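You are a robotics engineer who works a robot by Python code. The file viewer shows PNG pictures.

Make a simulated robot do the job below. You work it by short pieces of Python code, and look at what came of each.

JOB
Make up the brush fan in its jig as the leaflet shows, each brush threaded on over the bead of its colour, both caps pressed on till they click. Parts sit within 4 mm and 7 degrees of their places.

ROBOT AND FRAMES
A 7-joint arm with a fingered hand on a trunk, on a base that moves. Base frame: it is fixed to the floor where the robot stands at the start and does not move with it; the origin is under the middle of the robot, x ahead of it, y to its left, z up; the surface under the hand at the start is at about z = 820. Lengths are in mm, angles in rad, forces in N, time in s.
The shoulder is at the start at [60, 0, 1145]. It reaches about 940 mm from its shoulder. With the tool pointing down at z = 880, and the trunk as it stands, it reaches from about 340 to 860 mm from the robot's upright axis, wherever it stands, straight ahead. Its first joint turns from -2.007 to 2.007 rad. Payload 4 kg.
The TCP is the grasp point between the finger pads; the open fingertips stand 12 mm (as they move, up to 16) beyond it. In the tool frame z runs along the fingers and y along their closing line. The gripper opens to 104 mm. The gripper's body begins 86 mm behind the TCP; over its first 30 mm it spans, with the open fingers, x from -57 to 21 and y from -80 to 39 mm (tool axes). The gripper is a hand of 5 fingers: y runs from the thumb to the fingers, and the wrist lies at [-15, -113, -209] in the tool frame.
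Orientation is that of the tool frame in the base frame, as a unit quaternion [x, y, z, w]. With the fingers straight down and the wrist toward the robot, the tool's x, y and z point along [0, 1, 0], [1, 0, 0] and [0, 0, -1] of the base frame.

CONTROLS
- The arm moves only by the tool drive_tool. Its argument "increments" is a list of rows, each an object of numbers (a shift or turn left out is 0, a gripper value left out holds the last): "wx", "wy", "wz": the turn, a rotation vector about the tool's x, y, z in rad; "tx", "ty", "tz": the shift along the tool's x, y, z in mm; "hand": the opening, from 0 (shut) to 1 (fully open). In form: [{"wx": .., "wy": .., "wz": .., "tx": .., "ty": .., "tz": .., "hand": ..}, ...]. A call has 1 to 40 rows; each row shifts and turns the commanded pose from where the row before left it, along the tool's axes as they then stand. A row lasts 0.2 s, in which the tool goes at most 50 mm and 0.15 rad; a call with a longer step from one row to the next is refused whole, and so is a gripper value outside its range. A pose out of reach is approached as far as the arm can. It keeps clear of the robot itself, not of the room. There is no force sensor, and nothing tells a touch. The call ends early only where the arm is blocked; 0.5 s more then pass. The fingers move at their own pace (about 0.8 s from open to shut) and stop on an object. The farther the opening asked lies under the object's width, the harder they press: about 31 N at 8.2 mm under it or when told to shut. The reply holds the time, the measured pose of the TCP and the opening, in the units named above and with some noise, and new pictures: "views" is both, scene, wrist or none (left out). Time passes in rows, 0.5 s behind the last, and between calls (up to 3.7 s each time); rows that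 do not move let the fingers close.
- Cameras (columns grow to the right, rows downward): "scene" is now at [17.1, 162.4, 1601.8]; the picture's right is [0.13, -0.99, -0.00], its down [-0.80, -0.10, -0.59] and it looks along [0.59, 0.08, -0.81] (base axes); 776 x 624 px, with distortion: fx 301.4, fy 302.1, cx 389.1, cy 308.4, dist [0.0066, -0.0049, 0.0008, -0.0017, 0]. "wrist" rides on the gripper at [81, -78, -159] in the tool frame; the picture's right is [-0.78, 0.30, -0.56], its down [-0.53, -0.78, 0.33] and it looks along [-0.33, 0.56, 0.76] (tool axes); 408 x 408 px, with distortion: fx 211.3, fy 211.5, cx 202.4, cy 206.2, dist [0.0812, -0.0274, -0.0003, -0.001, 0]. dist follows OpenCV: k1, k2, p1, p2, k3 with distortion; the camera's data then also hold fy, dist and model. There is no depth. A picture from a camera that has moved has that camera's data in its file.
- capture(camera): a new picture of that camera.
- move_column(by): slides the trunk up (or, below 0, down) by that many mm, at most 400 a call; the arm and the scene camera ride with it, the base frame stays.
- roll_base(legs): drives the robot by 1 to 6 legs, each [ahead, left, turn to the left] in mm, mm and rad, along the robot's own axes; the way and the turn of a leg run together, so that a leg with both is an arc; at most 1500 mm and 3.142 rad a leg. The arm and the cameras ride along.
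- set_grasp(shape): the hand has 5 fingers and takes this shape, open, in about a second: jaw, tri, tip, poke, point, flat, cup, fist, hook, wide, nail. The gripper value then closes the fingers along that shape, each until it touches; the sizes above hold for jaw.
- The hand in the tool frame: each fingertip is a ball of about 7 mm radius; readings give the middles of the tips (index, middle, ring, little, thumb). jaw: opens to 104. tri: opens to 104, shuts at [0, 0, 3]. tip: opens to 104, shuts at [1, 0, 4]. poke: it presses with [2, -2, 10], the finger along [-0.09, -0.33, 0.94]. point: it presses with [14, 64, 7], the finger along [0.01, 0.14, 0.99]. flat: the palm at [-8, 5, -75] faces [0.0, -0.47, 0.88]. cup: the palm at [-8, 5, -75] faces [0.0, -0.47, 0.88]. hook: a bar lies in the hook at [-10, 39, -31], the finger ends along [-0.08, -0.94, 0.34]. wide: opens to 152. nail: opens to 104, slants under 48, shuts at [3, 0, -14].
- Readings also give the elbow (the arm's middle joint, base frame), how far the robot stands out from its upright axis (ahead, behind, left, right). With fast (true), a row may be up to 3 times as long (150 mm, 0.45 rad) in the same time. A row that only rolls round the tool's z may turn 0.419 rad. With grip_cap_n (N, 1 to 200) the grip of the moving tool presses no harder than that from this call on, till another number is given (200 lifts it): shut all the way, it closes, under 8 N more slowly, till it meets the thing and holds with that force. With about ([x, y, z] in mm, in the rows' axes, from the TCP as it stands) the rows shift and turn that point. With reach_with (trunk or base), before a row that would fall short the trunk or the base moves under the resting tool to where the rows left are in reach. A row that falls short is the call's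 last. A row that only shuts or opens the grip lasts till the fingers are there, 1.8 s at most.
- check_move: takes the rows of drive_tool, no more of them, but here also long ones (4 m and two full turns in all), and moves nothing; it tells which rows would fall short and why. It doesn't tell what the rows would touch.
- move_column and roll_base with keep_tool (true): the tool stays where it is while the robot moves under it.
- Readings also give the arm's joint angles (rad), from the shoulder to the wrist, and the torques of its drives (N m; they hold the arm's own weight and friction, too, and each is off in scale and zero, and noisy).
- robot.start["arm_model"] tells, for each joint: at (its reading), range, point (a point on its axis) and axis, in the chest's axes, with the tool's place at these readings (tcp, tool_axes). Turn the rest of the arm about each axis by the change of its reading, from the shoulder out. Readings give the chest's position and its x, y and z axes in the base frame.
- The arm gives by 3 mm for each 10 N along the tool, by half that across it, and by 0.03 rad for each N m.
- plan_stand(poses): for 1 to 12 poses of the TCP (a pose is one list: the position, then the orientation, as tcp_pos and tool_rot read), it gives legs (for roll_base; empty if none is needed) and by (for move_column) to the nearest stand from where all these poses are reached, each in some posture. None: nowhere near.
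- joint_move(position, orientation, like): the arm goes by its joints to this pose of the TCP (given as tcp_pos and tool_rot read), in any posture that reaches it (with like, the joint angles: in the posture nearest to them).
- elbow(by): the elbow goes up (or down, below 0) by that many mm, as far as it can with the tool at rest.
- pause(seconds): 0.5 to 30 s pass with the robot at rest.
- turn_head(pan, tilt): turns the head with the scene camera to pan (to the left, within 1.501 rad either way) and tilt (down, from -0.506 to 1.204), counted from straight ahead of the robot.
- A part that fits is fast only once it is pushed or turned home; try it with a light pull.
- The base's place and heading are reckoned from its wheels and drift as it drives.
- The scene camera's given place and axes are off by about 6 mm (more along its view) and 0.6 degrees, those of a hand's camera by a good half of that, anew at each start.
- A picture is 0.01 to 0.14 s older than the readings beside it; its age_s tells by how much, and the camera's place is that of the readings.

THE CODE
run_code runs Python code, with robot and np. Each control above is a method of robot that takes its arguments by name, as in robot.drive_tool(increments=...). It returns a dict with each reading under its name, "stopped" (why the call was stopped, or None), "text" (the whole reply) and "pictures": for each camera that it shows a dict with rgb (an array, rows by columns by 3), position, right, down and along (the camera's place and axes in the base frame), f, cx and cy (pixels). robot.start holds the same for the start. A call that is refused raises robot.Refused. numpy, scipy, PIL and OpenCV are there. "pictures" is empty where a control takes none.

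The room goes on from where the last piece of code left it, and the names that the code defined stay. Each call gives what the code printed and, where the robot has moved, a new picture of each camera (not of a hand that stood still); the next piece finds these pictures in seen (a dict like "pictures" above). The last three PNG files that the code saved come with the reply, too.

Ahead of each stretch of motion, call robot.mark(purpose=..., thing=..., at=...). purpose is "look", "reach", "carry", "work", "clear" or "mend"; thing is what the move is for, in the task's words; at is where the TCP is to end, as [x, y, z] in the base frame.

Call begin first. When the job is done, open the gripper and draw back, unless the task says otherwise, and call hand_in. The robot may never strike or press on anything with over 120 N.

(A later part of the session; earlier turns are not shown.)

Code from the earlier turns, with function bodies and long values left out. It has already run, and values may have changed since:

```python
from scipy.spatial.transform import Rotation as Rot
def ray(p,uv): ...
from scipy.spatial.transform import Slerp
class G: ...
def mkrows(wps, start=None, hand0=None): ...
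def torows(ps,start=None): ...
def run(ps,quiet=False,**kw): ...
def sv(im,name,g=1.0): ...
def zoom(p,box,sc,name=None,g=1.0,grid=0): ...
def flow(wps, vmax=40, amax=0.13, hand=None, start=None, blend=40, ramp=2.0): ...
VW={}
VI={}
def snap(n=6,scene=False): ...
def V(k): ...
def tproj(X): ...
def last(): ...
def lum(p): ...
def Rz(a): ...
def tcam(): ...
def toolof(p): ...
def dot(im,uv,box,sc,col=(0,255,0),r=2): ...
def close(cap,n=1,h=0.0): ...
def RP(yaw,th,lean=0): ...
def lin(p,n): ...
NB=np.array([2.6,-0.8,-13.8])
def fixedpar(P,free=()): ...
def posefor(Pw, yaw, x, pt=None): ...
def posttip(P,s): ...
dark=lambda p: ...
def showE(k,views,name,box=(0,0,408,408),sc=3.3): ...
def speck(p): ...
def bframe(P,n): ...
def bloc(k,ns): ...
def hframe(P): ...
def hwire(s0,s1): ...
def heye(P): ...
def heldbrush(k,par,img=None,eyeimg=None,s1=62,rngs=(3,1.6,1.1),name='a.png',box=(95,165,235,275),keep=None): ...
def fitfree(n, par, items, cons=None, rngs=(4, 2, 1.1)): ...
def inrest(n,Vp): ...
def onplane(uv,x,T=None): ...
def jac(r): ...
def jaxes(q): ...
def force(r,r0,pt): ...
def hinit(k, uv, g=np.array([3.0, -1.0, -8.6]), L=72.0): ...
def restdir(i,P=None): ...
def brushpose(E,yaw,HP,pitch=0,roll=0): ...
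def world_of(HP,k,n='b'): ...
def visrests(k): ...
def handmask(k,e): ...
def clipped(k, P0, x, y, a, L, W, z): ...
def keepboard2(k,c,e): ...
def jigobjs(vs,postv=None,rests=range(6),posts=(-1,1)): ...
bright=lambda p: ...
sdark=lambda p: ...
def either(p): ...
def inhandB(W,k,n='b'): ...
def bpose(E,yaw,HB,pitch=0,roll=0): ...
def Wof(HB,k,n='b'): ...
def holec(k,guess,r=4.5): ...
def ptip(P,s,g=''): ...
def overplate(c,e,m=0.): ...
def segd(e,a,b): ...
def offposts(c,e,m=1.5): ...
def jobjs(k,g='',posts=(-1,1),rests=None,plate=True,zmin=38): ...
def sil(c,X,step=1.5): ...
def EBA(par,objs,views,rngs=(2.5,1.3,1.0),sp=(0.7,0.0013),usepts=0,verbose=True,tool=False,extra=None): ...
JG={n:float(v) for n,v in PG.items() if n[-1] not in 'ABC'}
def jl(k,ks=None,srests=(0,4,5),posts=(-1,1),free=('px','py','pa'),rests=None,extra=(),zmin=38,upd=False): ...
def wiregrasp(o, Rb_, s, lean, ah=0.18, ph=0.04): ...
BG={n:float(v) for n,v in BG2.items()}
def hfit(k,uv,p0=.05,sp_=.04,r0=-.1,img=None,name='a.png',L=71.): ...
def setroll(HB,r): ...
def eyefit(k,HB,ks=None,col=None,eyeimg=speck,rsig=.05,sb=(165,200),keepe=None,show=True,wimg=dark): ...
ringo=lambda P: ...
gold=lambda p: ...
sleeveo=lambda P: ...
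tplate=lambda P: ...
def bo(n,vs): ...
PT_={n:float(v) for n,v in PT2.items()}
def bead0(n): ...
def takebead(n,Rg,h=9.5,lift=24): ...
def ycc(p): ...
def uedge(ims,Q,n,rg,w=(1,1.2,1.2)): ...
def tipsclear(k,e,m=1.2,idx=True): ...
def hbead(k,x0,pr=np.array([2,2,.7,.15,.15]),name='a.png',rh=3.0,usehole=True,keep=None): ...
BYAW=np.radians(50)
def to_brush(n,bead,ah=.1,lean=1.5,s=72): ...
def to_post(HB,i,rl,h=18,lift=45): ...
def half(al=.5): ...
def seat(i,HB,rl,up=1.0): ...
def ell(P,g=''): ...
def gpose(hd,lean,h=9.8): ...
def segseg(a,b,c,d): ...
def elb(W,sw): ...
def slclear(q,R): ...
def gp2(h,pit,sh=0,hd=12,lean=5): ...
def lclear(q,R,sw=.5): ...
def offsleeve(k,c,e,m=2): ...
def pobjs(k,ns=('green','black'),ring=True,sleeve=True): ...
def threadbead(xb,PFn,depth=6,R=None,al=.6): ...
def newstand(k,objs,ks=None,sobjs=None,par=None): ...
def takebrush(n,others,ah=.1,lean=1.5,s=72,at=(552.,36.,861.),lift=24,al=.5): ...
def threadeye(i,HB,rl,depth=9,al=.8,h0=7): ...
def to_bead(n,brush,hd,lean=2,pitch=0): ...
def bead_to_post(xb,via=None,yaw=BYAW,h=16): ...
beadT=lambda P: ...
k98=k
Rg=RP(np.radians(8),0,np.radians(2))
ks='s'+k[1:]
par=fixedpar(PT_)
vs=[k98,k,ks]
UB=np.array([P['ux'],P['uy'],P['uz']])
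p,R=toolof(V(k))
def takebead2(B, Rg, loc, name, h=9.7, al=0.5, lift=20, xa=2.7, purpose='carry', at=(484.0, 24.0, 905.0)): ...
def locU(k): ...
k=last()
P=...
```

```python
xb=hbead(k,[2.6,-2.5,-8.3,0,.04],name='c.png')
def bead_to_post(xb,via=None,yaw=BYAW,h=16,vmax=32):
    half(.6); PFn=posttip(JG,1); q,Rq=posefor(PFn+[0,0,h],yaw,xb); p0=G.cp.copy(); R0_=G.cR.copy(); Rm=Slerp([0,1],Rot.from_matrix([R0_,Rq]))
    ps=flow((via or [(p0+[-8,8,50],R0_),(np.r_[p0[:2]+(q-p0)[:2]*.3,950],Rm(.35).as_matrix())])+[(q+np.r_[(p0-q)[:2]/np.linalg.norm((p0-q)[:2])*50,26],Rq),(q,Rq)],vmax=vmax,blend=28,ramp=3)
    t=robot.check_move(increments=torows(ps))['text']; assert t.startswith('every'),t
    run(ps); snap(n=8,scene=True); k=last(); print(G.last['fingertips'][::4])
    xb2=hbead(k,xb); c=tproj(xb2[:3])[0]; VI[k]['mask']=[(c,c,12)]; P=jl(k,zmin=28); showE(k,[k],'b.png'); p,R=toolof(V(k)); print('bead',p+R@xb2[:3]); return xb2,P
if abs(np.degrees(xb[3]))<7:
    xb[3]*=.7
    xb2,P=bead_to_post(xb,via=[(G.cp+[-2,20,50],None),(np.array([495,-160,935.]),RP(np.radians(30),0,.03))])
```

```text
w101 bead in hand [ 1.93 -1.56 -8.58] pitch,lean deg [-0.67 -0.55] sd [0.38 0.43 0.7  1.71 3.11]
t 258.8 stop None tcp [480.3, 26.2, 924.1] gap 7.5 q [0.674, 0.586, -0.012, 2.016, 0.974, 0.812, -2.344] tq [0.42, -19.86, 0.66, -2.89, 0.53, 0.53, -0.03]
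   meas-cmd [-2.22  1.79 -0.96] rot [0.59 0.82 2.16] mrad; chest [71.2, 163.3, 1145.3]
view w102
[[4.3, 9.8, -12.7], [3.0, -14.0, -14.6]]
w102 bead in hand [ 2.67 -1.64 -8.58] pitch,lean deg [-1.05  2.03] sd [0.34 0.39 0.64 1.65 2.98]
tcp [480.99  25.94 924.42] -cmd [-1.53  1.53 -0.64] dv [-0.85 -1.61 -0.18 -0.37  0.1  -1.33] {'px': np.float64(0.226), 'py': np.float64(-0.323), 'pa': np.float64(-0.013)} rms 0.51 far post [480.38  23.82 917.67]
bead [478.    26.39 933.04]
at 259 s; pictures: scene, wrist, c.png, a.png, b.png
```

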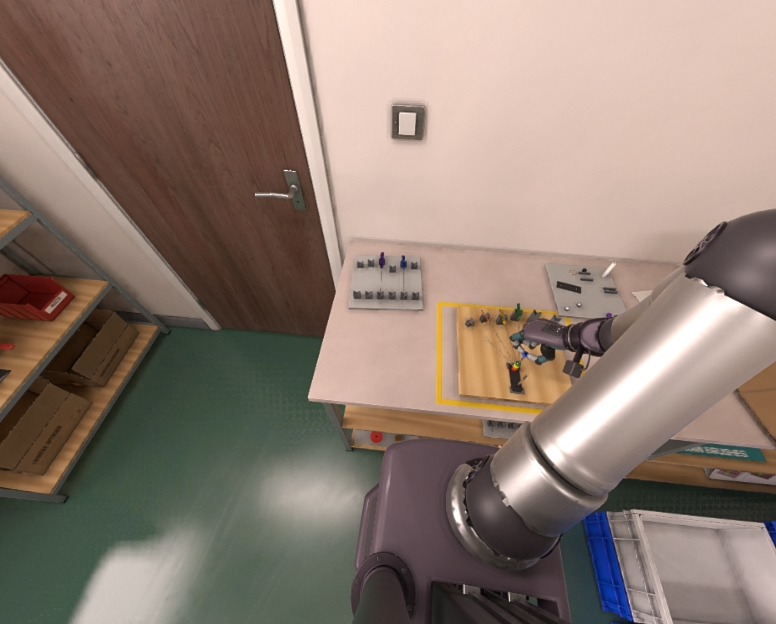

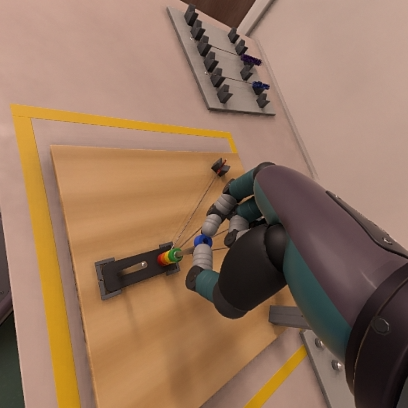

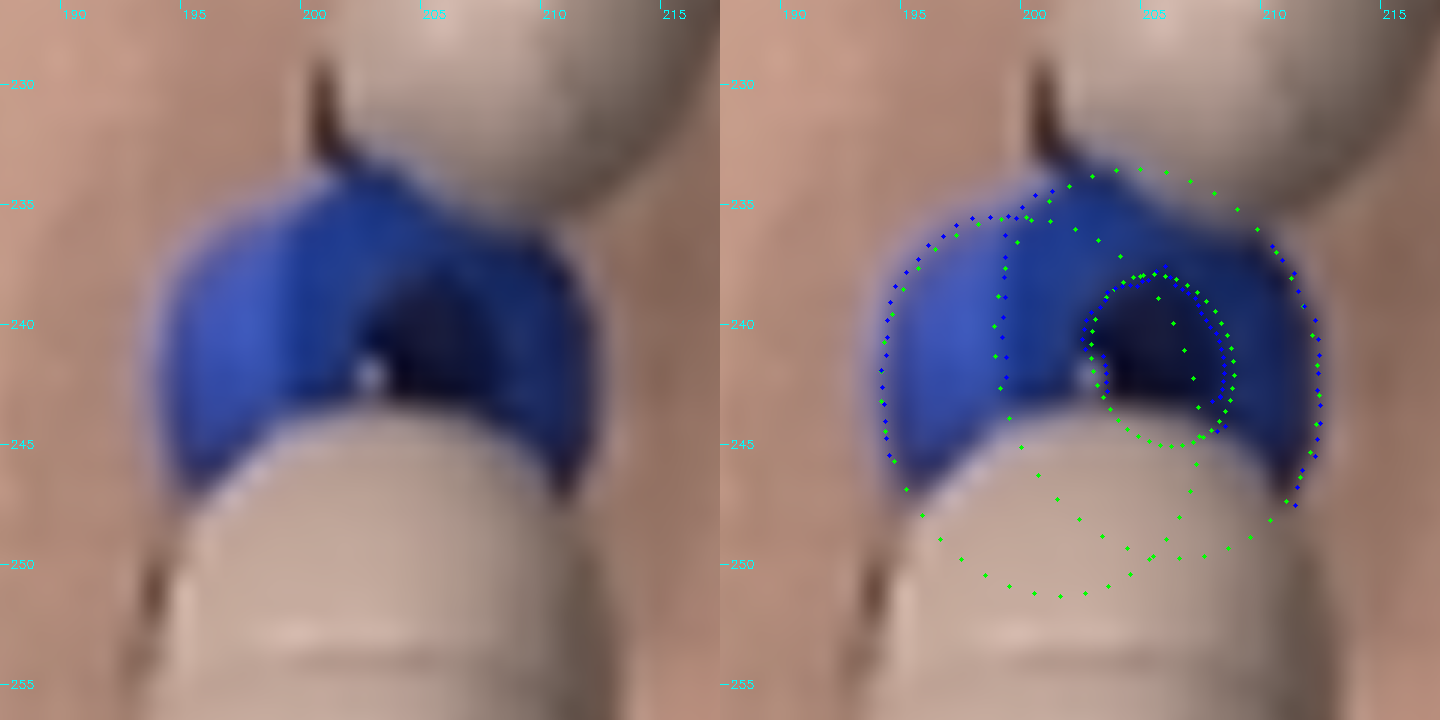

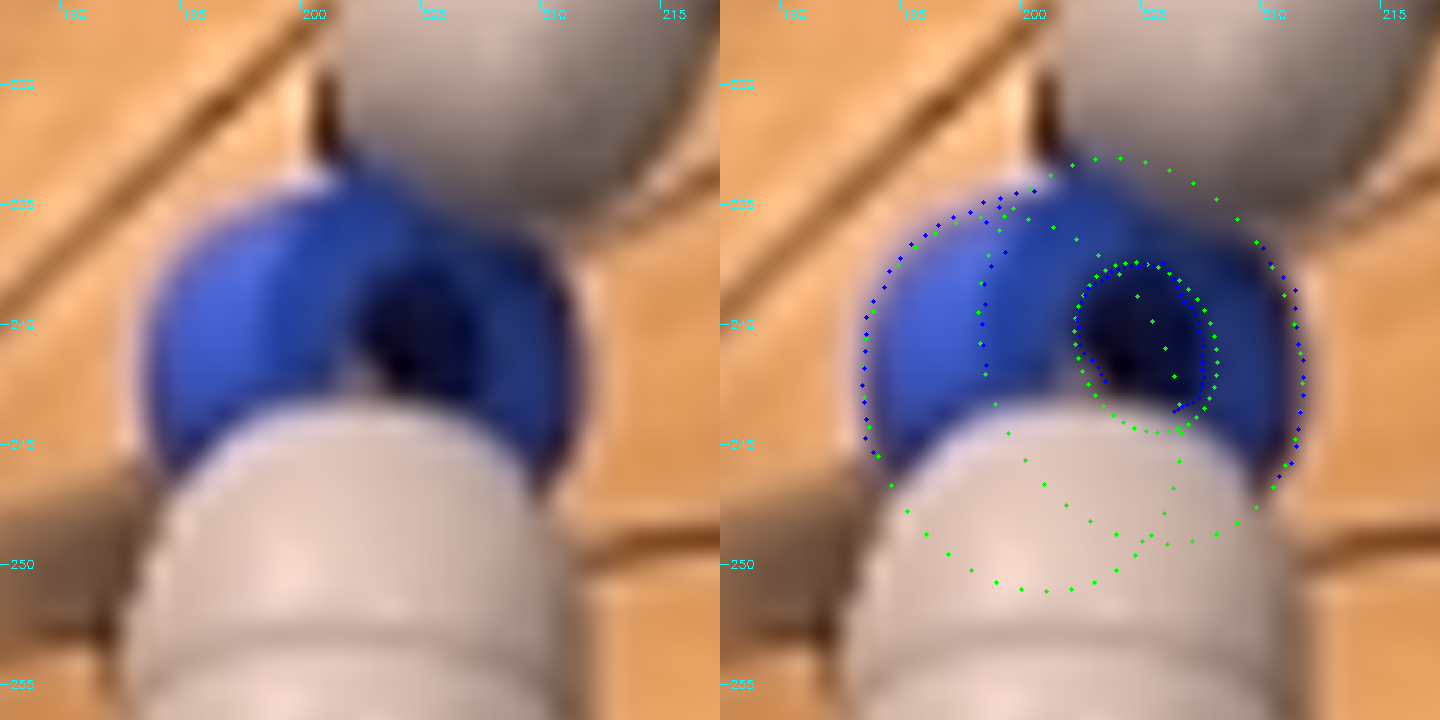

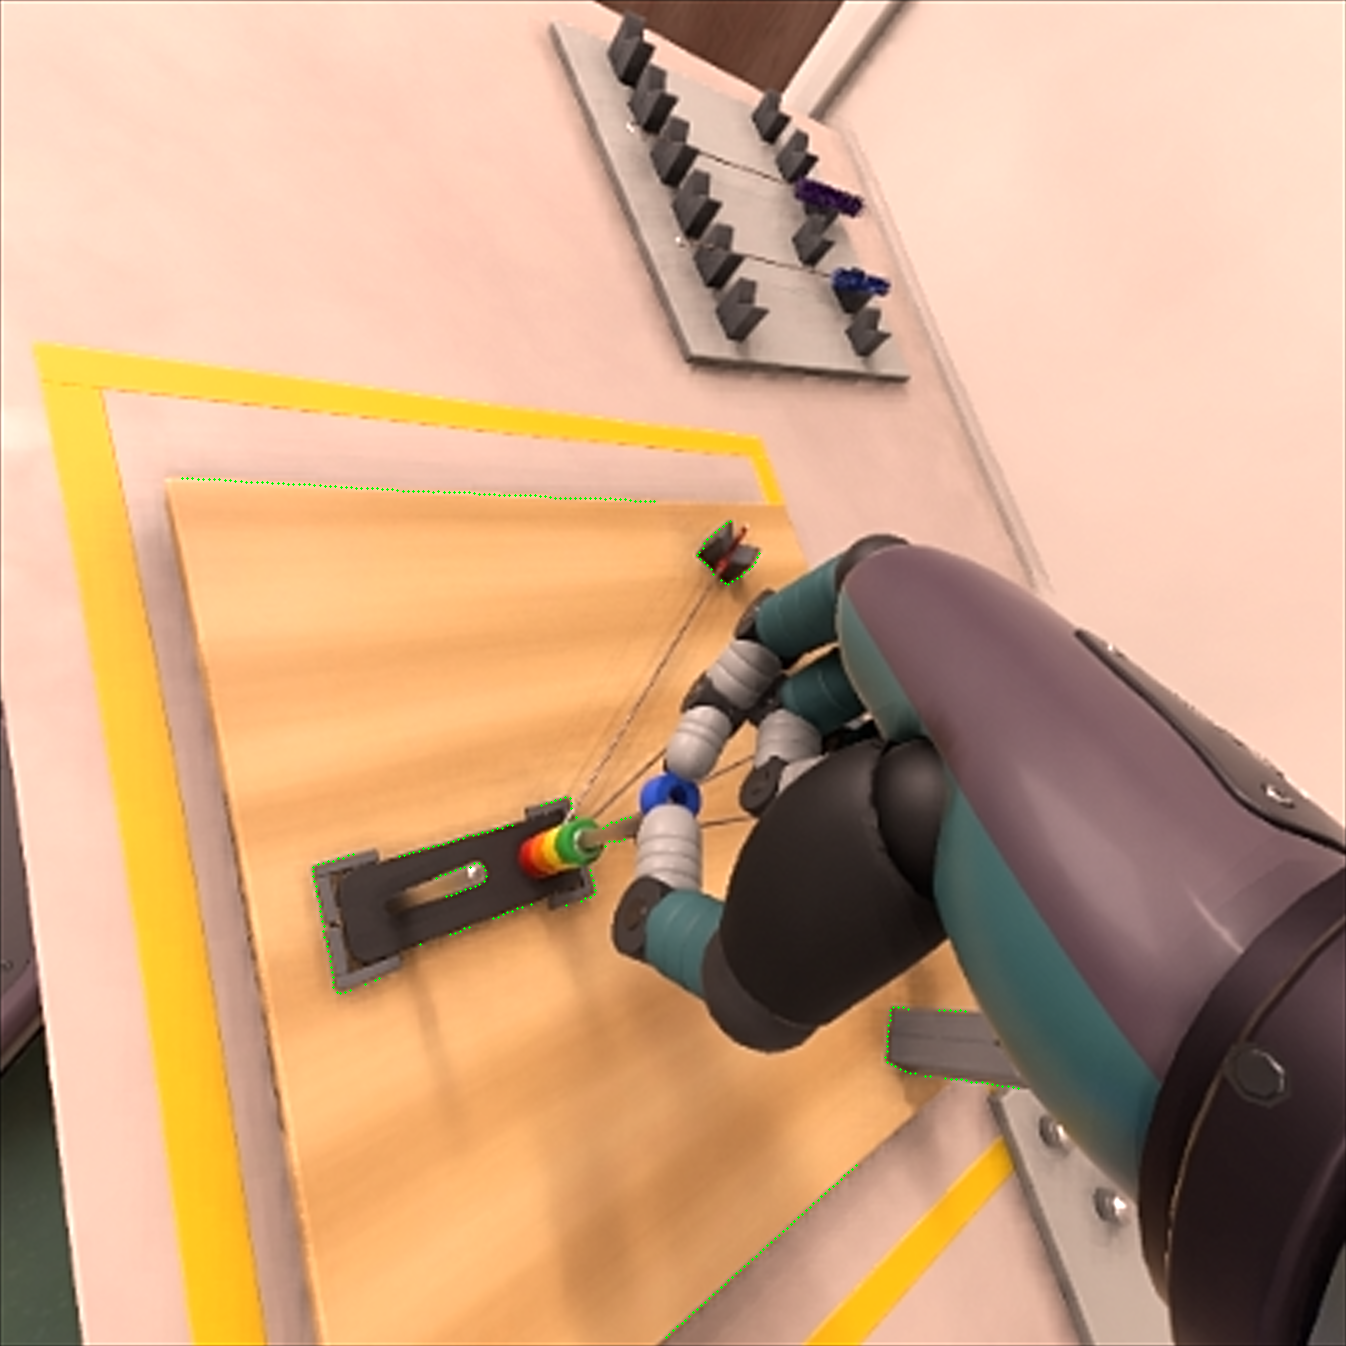

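```python
def threadbead(xb,P,depth=6,al=.45,zmin=28):
    PF_=posttip(P,1); half(al); r0=G.last; Ra=G.cR; qa=PF_+[0,0,8.5]-Ra@xb[:3]
    run(mkrows([(qa,Ra,None,4)]),quiet=True); snap(n=6); k=last(); c=tproj(xb[:3])[0]; VI[k]['mask']=[(c,c,12)]; P=jl(k,posts=(-1,),zmin=zmin); p,R=toolof(V(k)); b=p+R@xb[:3]; e=(PF_-b)[:2]; print('bead',b,'err',e)
    qa=qa+np.r_[e*.9,0]; rows=[(qa-[0,0,1],Ra,0)] if np.linalg.norm(e)>.6 else []
    run(rows+mkrows([(qa-[0,0,8.5+depth],Ra,None,2.8)],start=(qa-[0,0,1],Ra))); print(force(G.last,r0,(4,-2,-6)))
    snap(n=4); k=last(); zoom(VW[k],(75,200,235,320),8,'a.png',1.5,10); VI[k]['mask']=[(c,c,12)]; return jl(k,posts=(-1,),zmin=zmin)
xb=xb2; JG.update({n:P[n] for n in ('px','py','pa')}); P=threadbead(xb,P)
```

```text
view w103
tcp [482.83  23.92 917.43] -cmd [-0.54  0.56 -0.13] dv [-0.49 -1.12 -0.28  2.29  0.08 -0.61] {'px': np.float64(0.21), 'py': np.float64(0.023), 'pa': np.float64(0.002)} rms 0.46 far post [480.59  23.9  917.67]
bead [479.84  24.36 926.05] err [ 0.54 -0.54]
t 261.1 stop None tcp [483.4, 21.9, 902.4] gap 6.7 q [0.691, 0.654, 0.005, 1.998, 1.004, 0.78, -2.396] tq [0.36, -20.88, 0.78, -3.05, 0.52, 0.53, -0.05]
   meas-cmd [-0.45 -0.98 -0.65] rot [-0.14  0.47  1.05] mrad; chest [71.2, 163.2, 1145.3]
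(array([-0.03,  0.27, -1.02]), 1.5648485920238395)
view w104
tcp [483.46  22.68 902.57] -cmd [-0.4  -0.19 -0.48] dv [-0.37 -1.09 -0.55  0.34  0.65 -2.63] {'px': np.float64(0.813), 'py': np.float64(-0.198), 'pa': np.float64(0.018)} rms 0.58 far post [481.18  24.09 917.67]
at 261 s; pictures: scene, wrist, a.png
```

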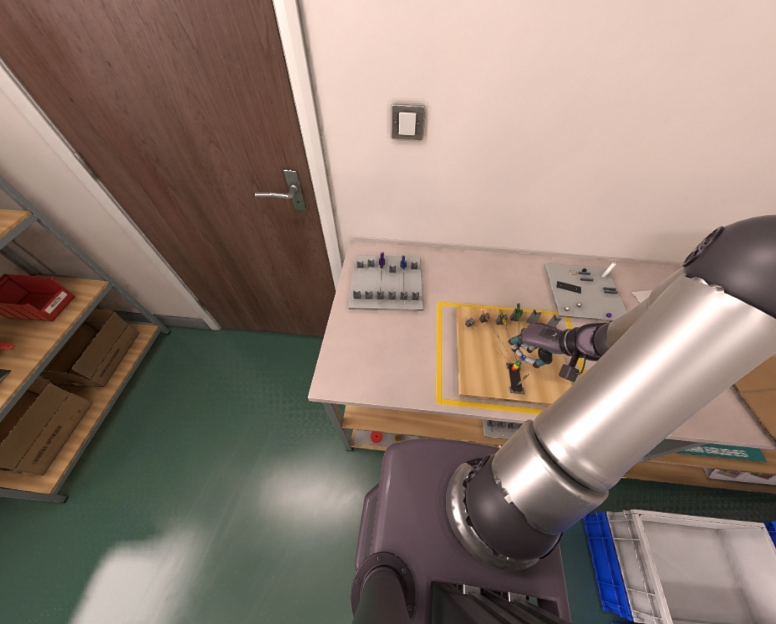

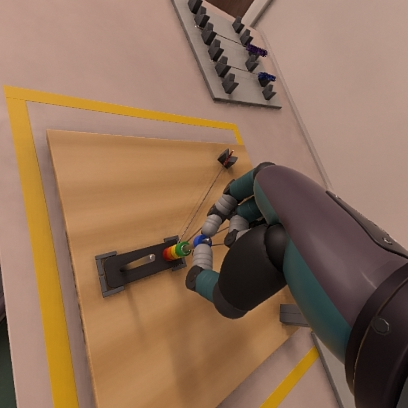

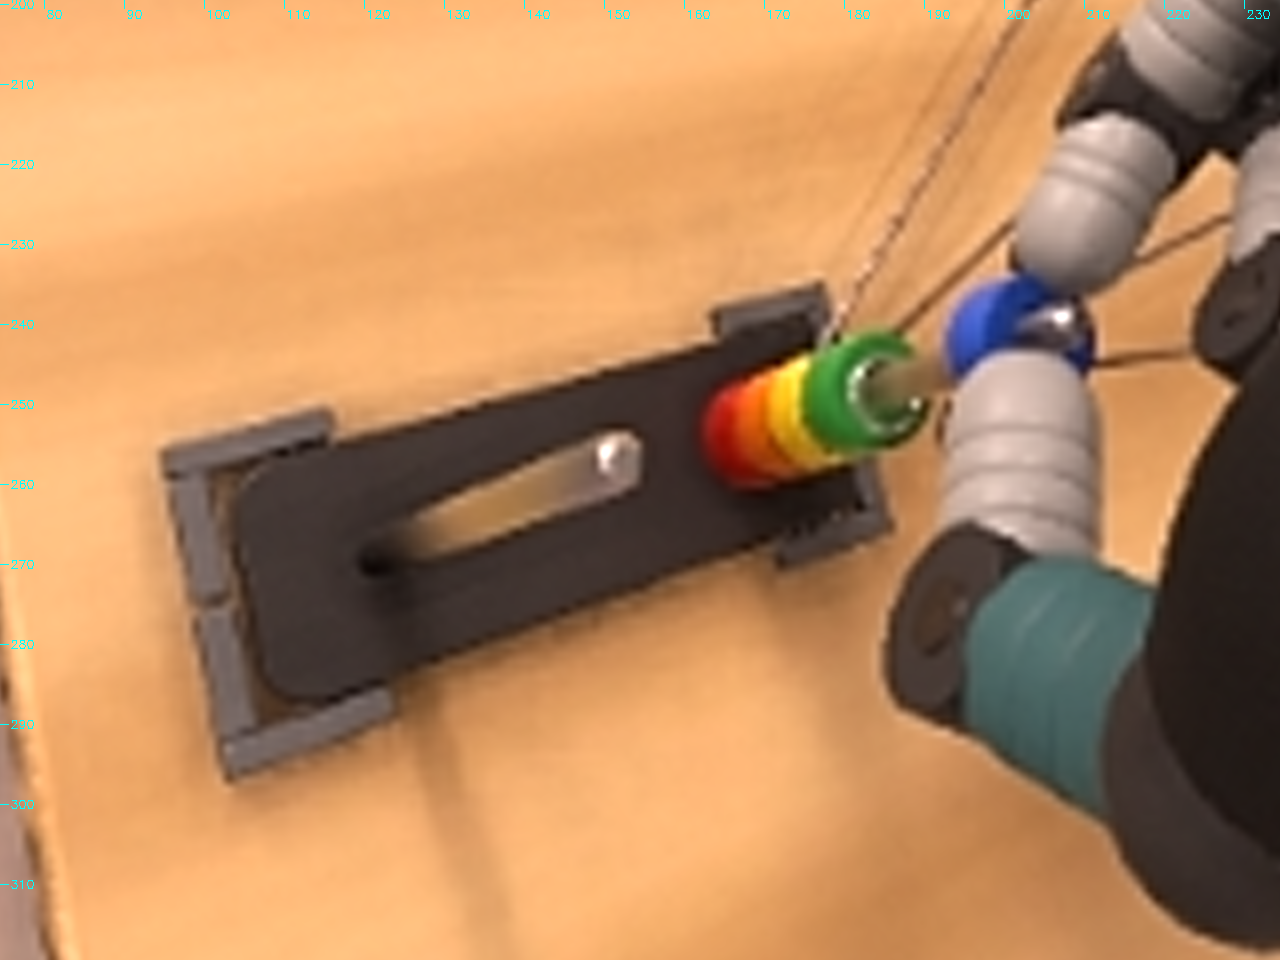

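```python
half(.8); k=to_brush('blue','blue',ah=.1,lean=1.5,s=78); bloc(k,['purple','blue'])
o,Rb_=bframe(BG,'blue'); p,R=toolof(V(k)); print(p-G.cp,'wire in tool',R.T@(o+Rb_[:,0]*78-p))
showE(k,[k],'a.png',box=(20,100,260,360),sc=5); zoom(VW['s'+k[1:]],(455,290,575,400),9,'b.png',1.2,10)
```

```text
[738.84 359.9  836.26] every row is in reach
fingertips at the last pose, as now bent (base frame): [[736.0, 369.0, 849.0], [749.0, 355.0, 891.0], [765.0, 352.0, 897.0], [77
t 266.8 stop None tcp [739.9, 359.0, 852.3] gap 12.6 q [-0.07, 1.283, 0.112, 0.85, 0.656, 1.066, -1.82] tq [0.33, -35.93, 1.27, -5.31, 0.69, 0.35, -0.02]
   meas-cmd [ 1.06 -0.9   2.04] rot [ 0.33 -4.1   3.62] mrad; chest [73.2, 164.3, 1145.0]
view w105
[[3.0, 14.4, -13.0], [2.3, -13.7, -15.3]]
[0.88 0.75 2.17] wire in tool [ 3.02 -2.12  6.45]
at 267 s; pictures: scene, wrist, a.png, b.png
```

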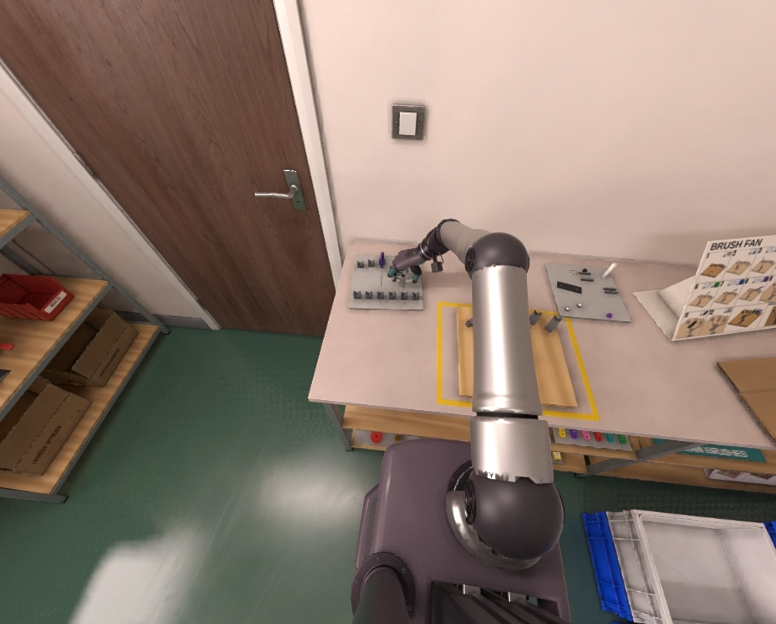

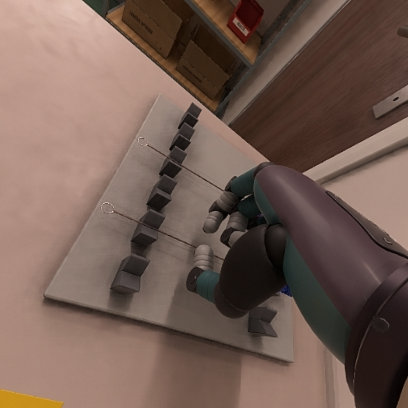

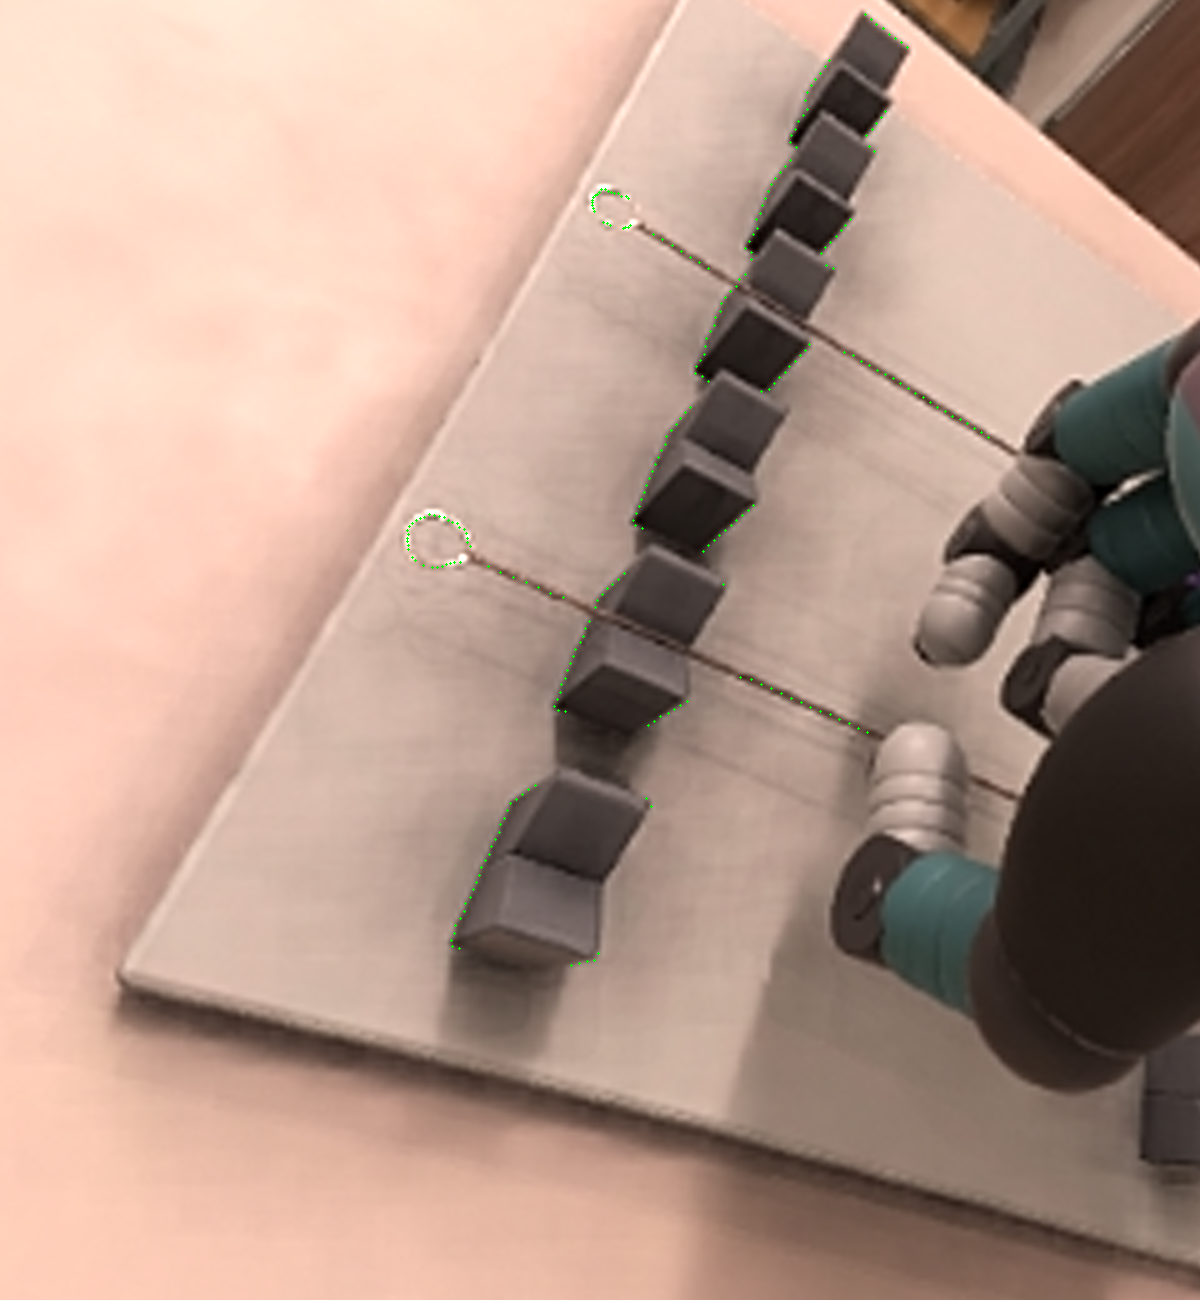

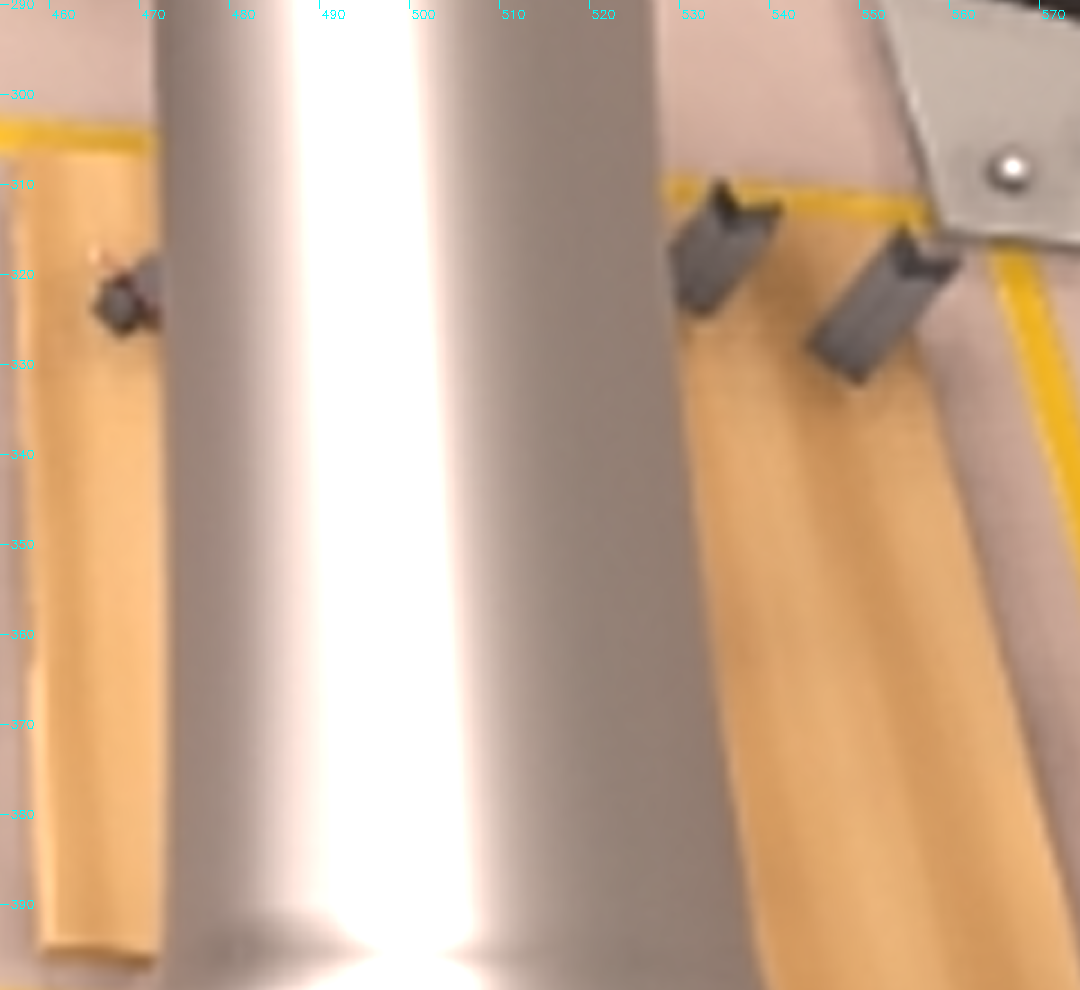

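```python
takebrush('blue',['purple'],ah=.1,lean=1.5,s=78,at=(554.,-4.,880.),al=.45)
```

```text
t 268.1 stop None tcp [738.1, 359.8, 836.3] gap 12.6 q [-0.068, 1.314, 0.117, 0.838, 0.654, 1.051, -1.833] tq [0.26, -34.75, 1.39, -5.64, 0.74, 0.19, -0.04]
   meas-cmd [-0.74 -0.1   0.04] rot [ 0.33 -4.1   3.62] mrad; chest [73.2, 164.4, 1145.0]
(array([-0.72, -0.72,  1.23]), 1.8638230976972363)
view w106
wire in tool [ 2.42 -1.37 -9.73]
t 269.8 stop None tcp [739.6, 359.5, 836.8] gap 0.1 q [-0.068, 1.314, 0.117, 0.838, 0.654, 1.051, -1.833] tq [0.21, -33.48, 0.83, -5.01, 0.42, 0.26, 0.04]
   meas-cmd [ 0.76 -0.4   0.54] rot [ 0.33 -4.1   3.62] mrad; chest [73.0, 164.4, 1145.0]
[[6.3, 2.2, -13.7], [-8.9, -3.9, -53.8], [-25.0, -6.8, -60.6], [-36.6, -8.5, -67.1], [2.5, -7.9, -16.0]]
view w107
t 271.3 stop None tcp [737.7, 360.1, 860.2] gap 0.1 q [-0.066, 1.264, 0.119, 0.866, 0.648, 1.066, -1.813] tq [-0.02, -35.56, 1.31, -5.76, 0.72, 0.33, 0.05]
   meas-cmd [-1.14  0.2  -0.06] rot [ 0.33 -4.1   3.62] mrad; chest [73.2, 164.4, 1145.0]
[[6.3, 2.3, -14.1], [3.0, -7.7, -15.1]]
view w108
at 271 s; pictures: scene, wrist, b.png
```

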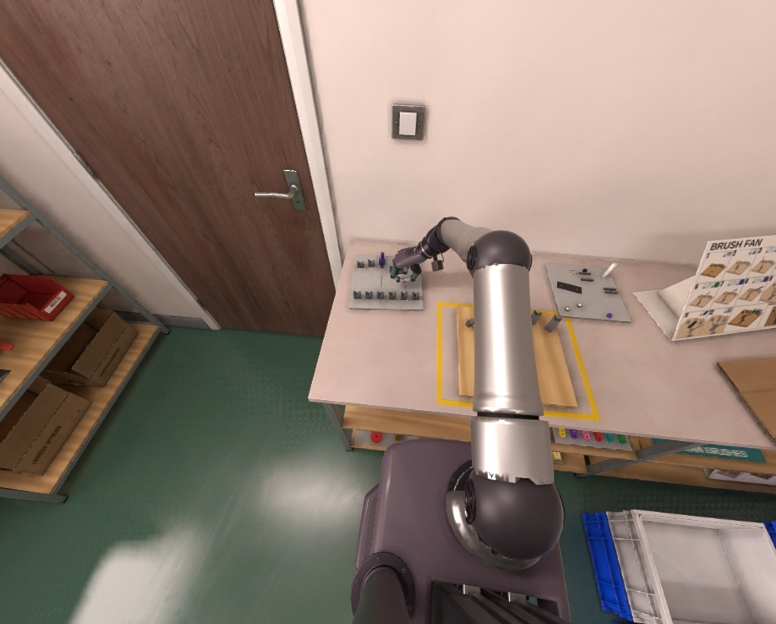

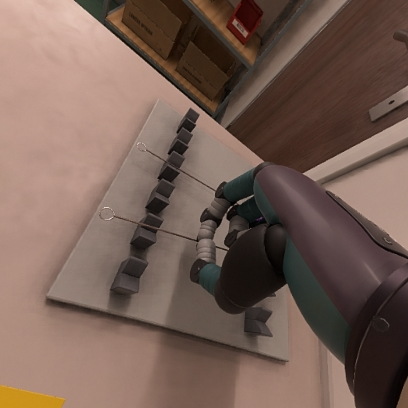

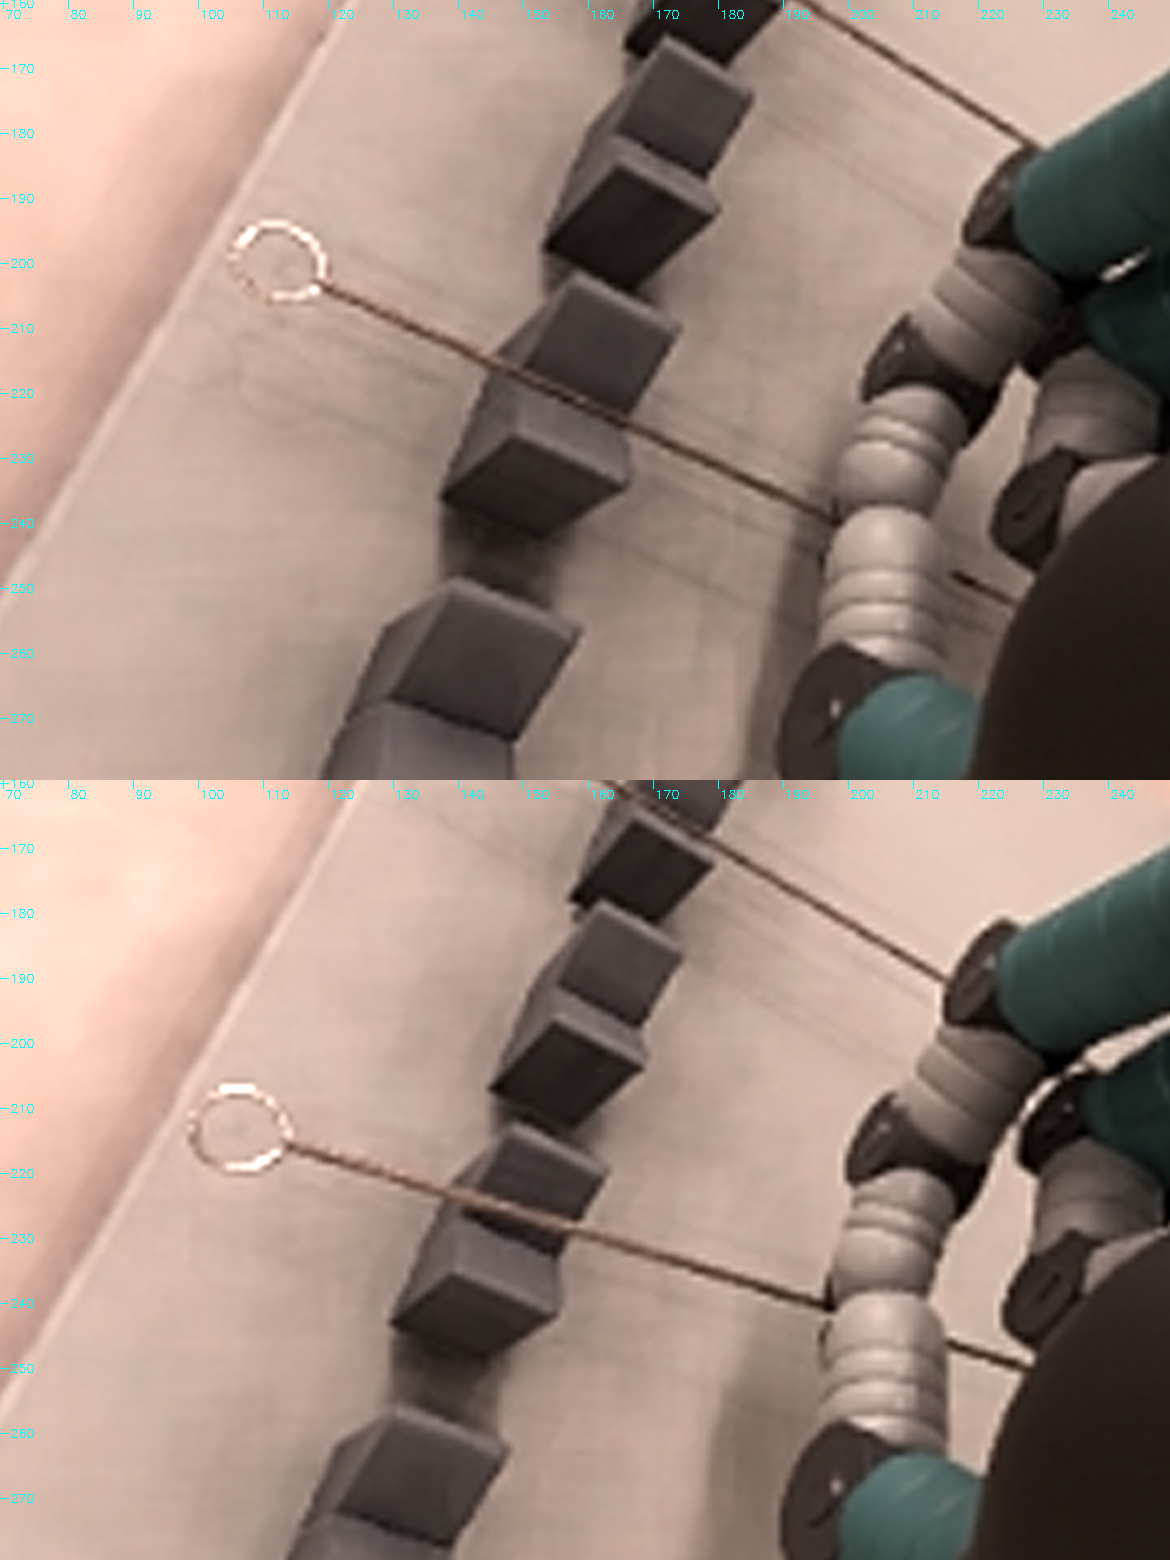

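```python
k=last(); HB=hfit(k,(106.3,213.2),p0=.05,sp_=.04,r0=0,img=speck,L=77.,name='c.png'); print(Wof(HB,k))
rl=-.03; i=4
k=to_post(HB,i,rl,h=20); ks='s'+k[1:]
im=zoom(VW[k],(60,170,240,290),8,None,1.4,10); dot(im,tproj(HB[0]),(60,170),8,r=4); sv(im,'a.png')
```

```text
{'Re': 4.23, 'y': -1.829, 'z': -9.835, 's': 80.626, 'a': 0.215, 'p': 0.054, 'r': 0.15} eye [ 78.66 -18.97  -5.46] sd {'y': 0.162, 'z': 0.331, 's': 0.101, 'a': 0.008, 'p': 0.022, 'r': 0.107}
eye to grip 77.36442089357517
{'bx': np.float64(660.057440204701), 'by': np.float64(340.27259569434784), 'bz': np.float64(866.0376364565528), 'ba': np.float64(0.2271851010145997), 'bp': np.float64(0.03867892249953364), 'br': np.float64(0.17951986827311406), 'Re': 4.25}
[554.85  -6.7  927.67] [[-0.82  0.56 -0.12]
 [ 0.57  0.81 -0.14]
 [ 0.01 -0.19 -0.98]]
t 275.6 stop None tcp [555.4, -8.8, 930.8] gap 0.1 q [0.466, 0.703, -0.119, 1.686, 0.716, 0.881, -2.011] tq [-0.36, -24.65, 0.18, -4.06, 0.53, 0.25, -0.06]
   meas-cmd [ 0.55 -2.1   3.13] rot [-2.64  3.7   2.28] mrad; chest [73.6, 163.7, 1144.1]
view w109
[[6.3, 2.3, -14.1], [2.1, -8.2, -15.0]]
at 276 s; pictures: scene, wrist, c.png, a.png
```

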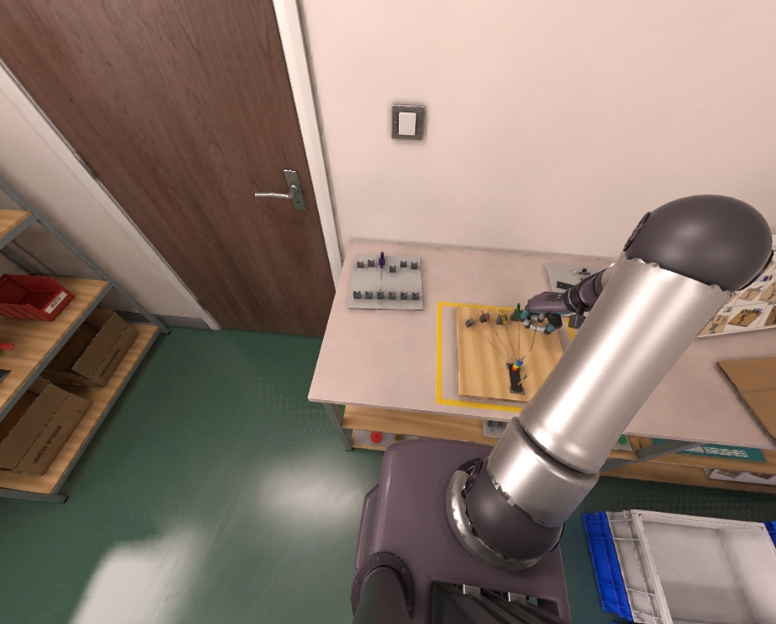

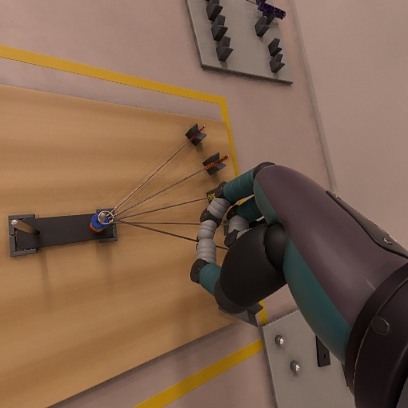

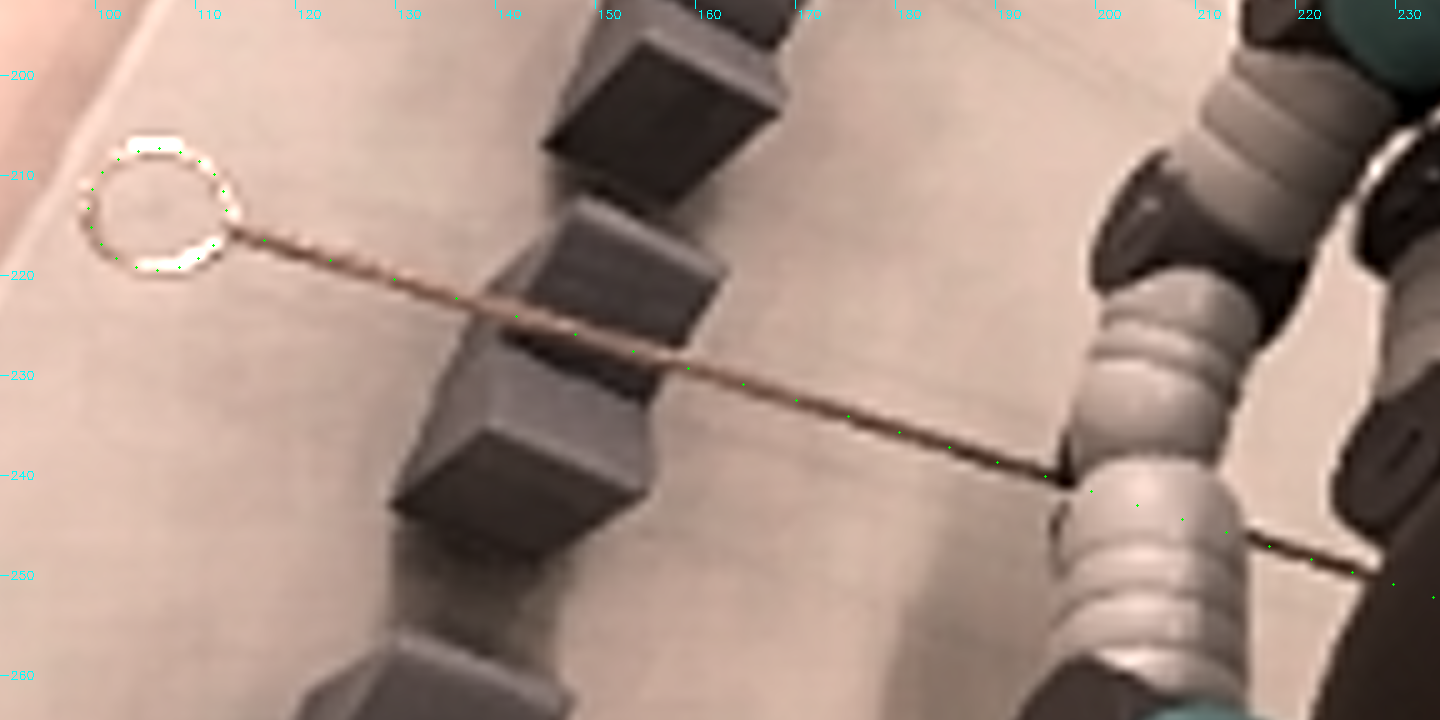

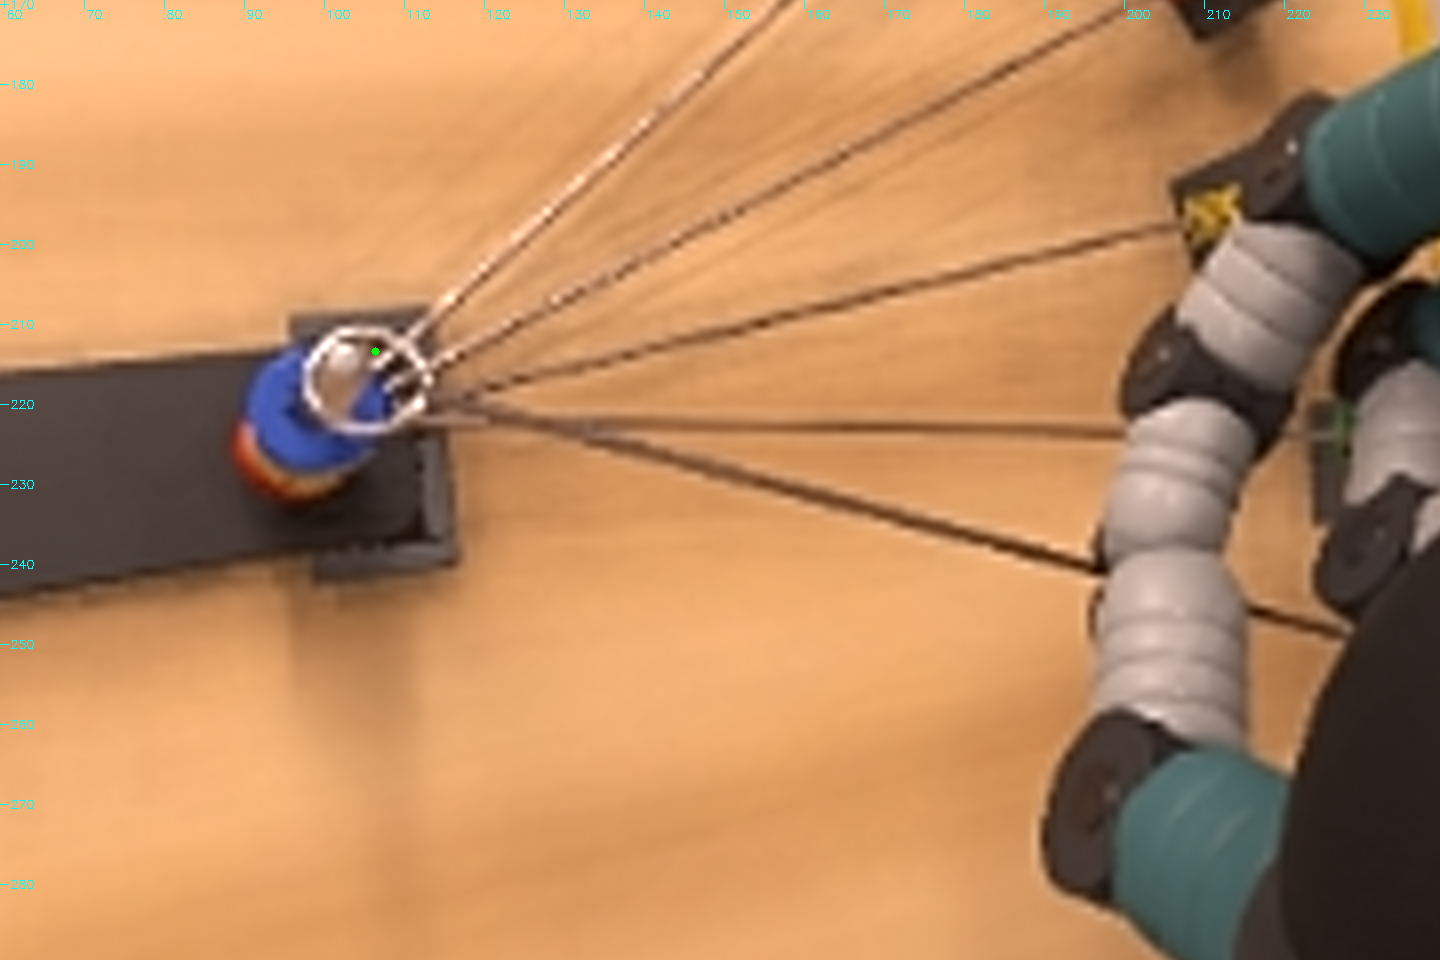

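```python
HB=hfit(k,(105.2,217),p0=.055,sp_=.03,r0=.12,img=lambda p:lum(p),L=77.,name=None) if False else HB
T=tcam(); d=np.ravel(ray(T,(105.2,217.))); e=T['position']+d*(HB[0][2]-T['position'][2])/d[2]; g=np.array([3.3,-2.,-9.7])
da=np.arctan2(e[1]-g[1],e[0]-g[0])-np.arctan2(HB[0][1]-g[1],HB[0][0]-g[0]); HB=(e,Rz(da)@HB[1]); print(e,da)
c=tproj(HB[0])[0]; VI[k]['mask']=[(c,c,10),(c,(200,241),3)]
P=jl(k,ks,srests=(0,1),zmin=25,posts=(-1,))
showE(k,[k,ks],'b.png')
W2,HB2=eyefit(k,HB,ks,None,rsig=.12,eyeimg=bright)
```

```text
[ 77.95 -21.59  -5.46] -0.035060898972537974
tcp [554.89  -9.2  930.3 ] -cmd [ 0.04 -2.51  2.63] dv [ 0.01 -0.15  0.03  0.67 -0.11 -2.85] {'px': np.float64(0.284), 'py': np.float64(-0.114), 'pa': np.float64(0.007)} rms 0.58 far post [480.66  23.88 917.67]
{'bx': np.float64(479.375), 'by': np.float64(18.509), 'bz': np.float64(944.004), 'ba': np.float64(-0.349), 'bp': np.float64(-0.044), 'br': np.float64(-0.071)} [0.12 0.14 0.87 0.   0.02 0.09]
eye in tool [ 77.96 -22.62  -8.28]
at 276 s; pictures: b.png, a.png
```

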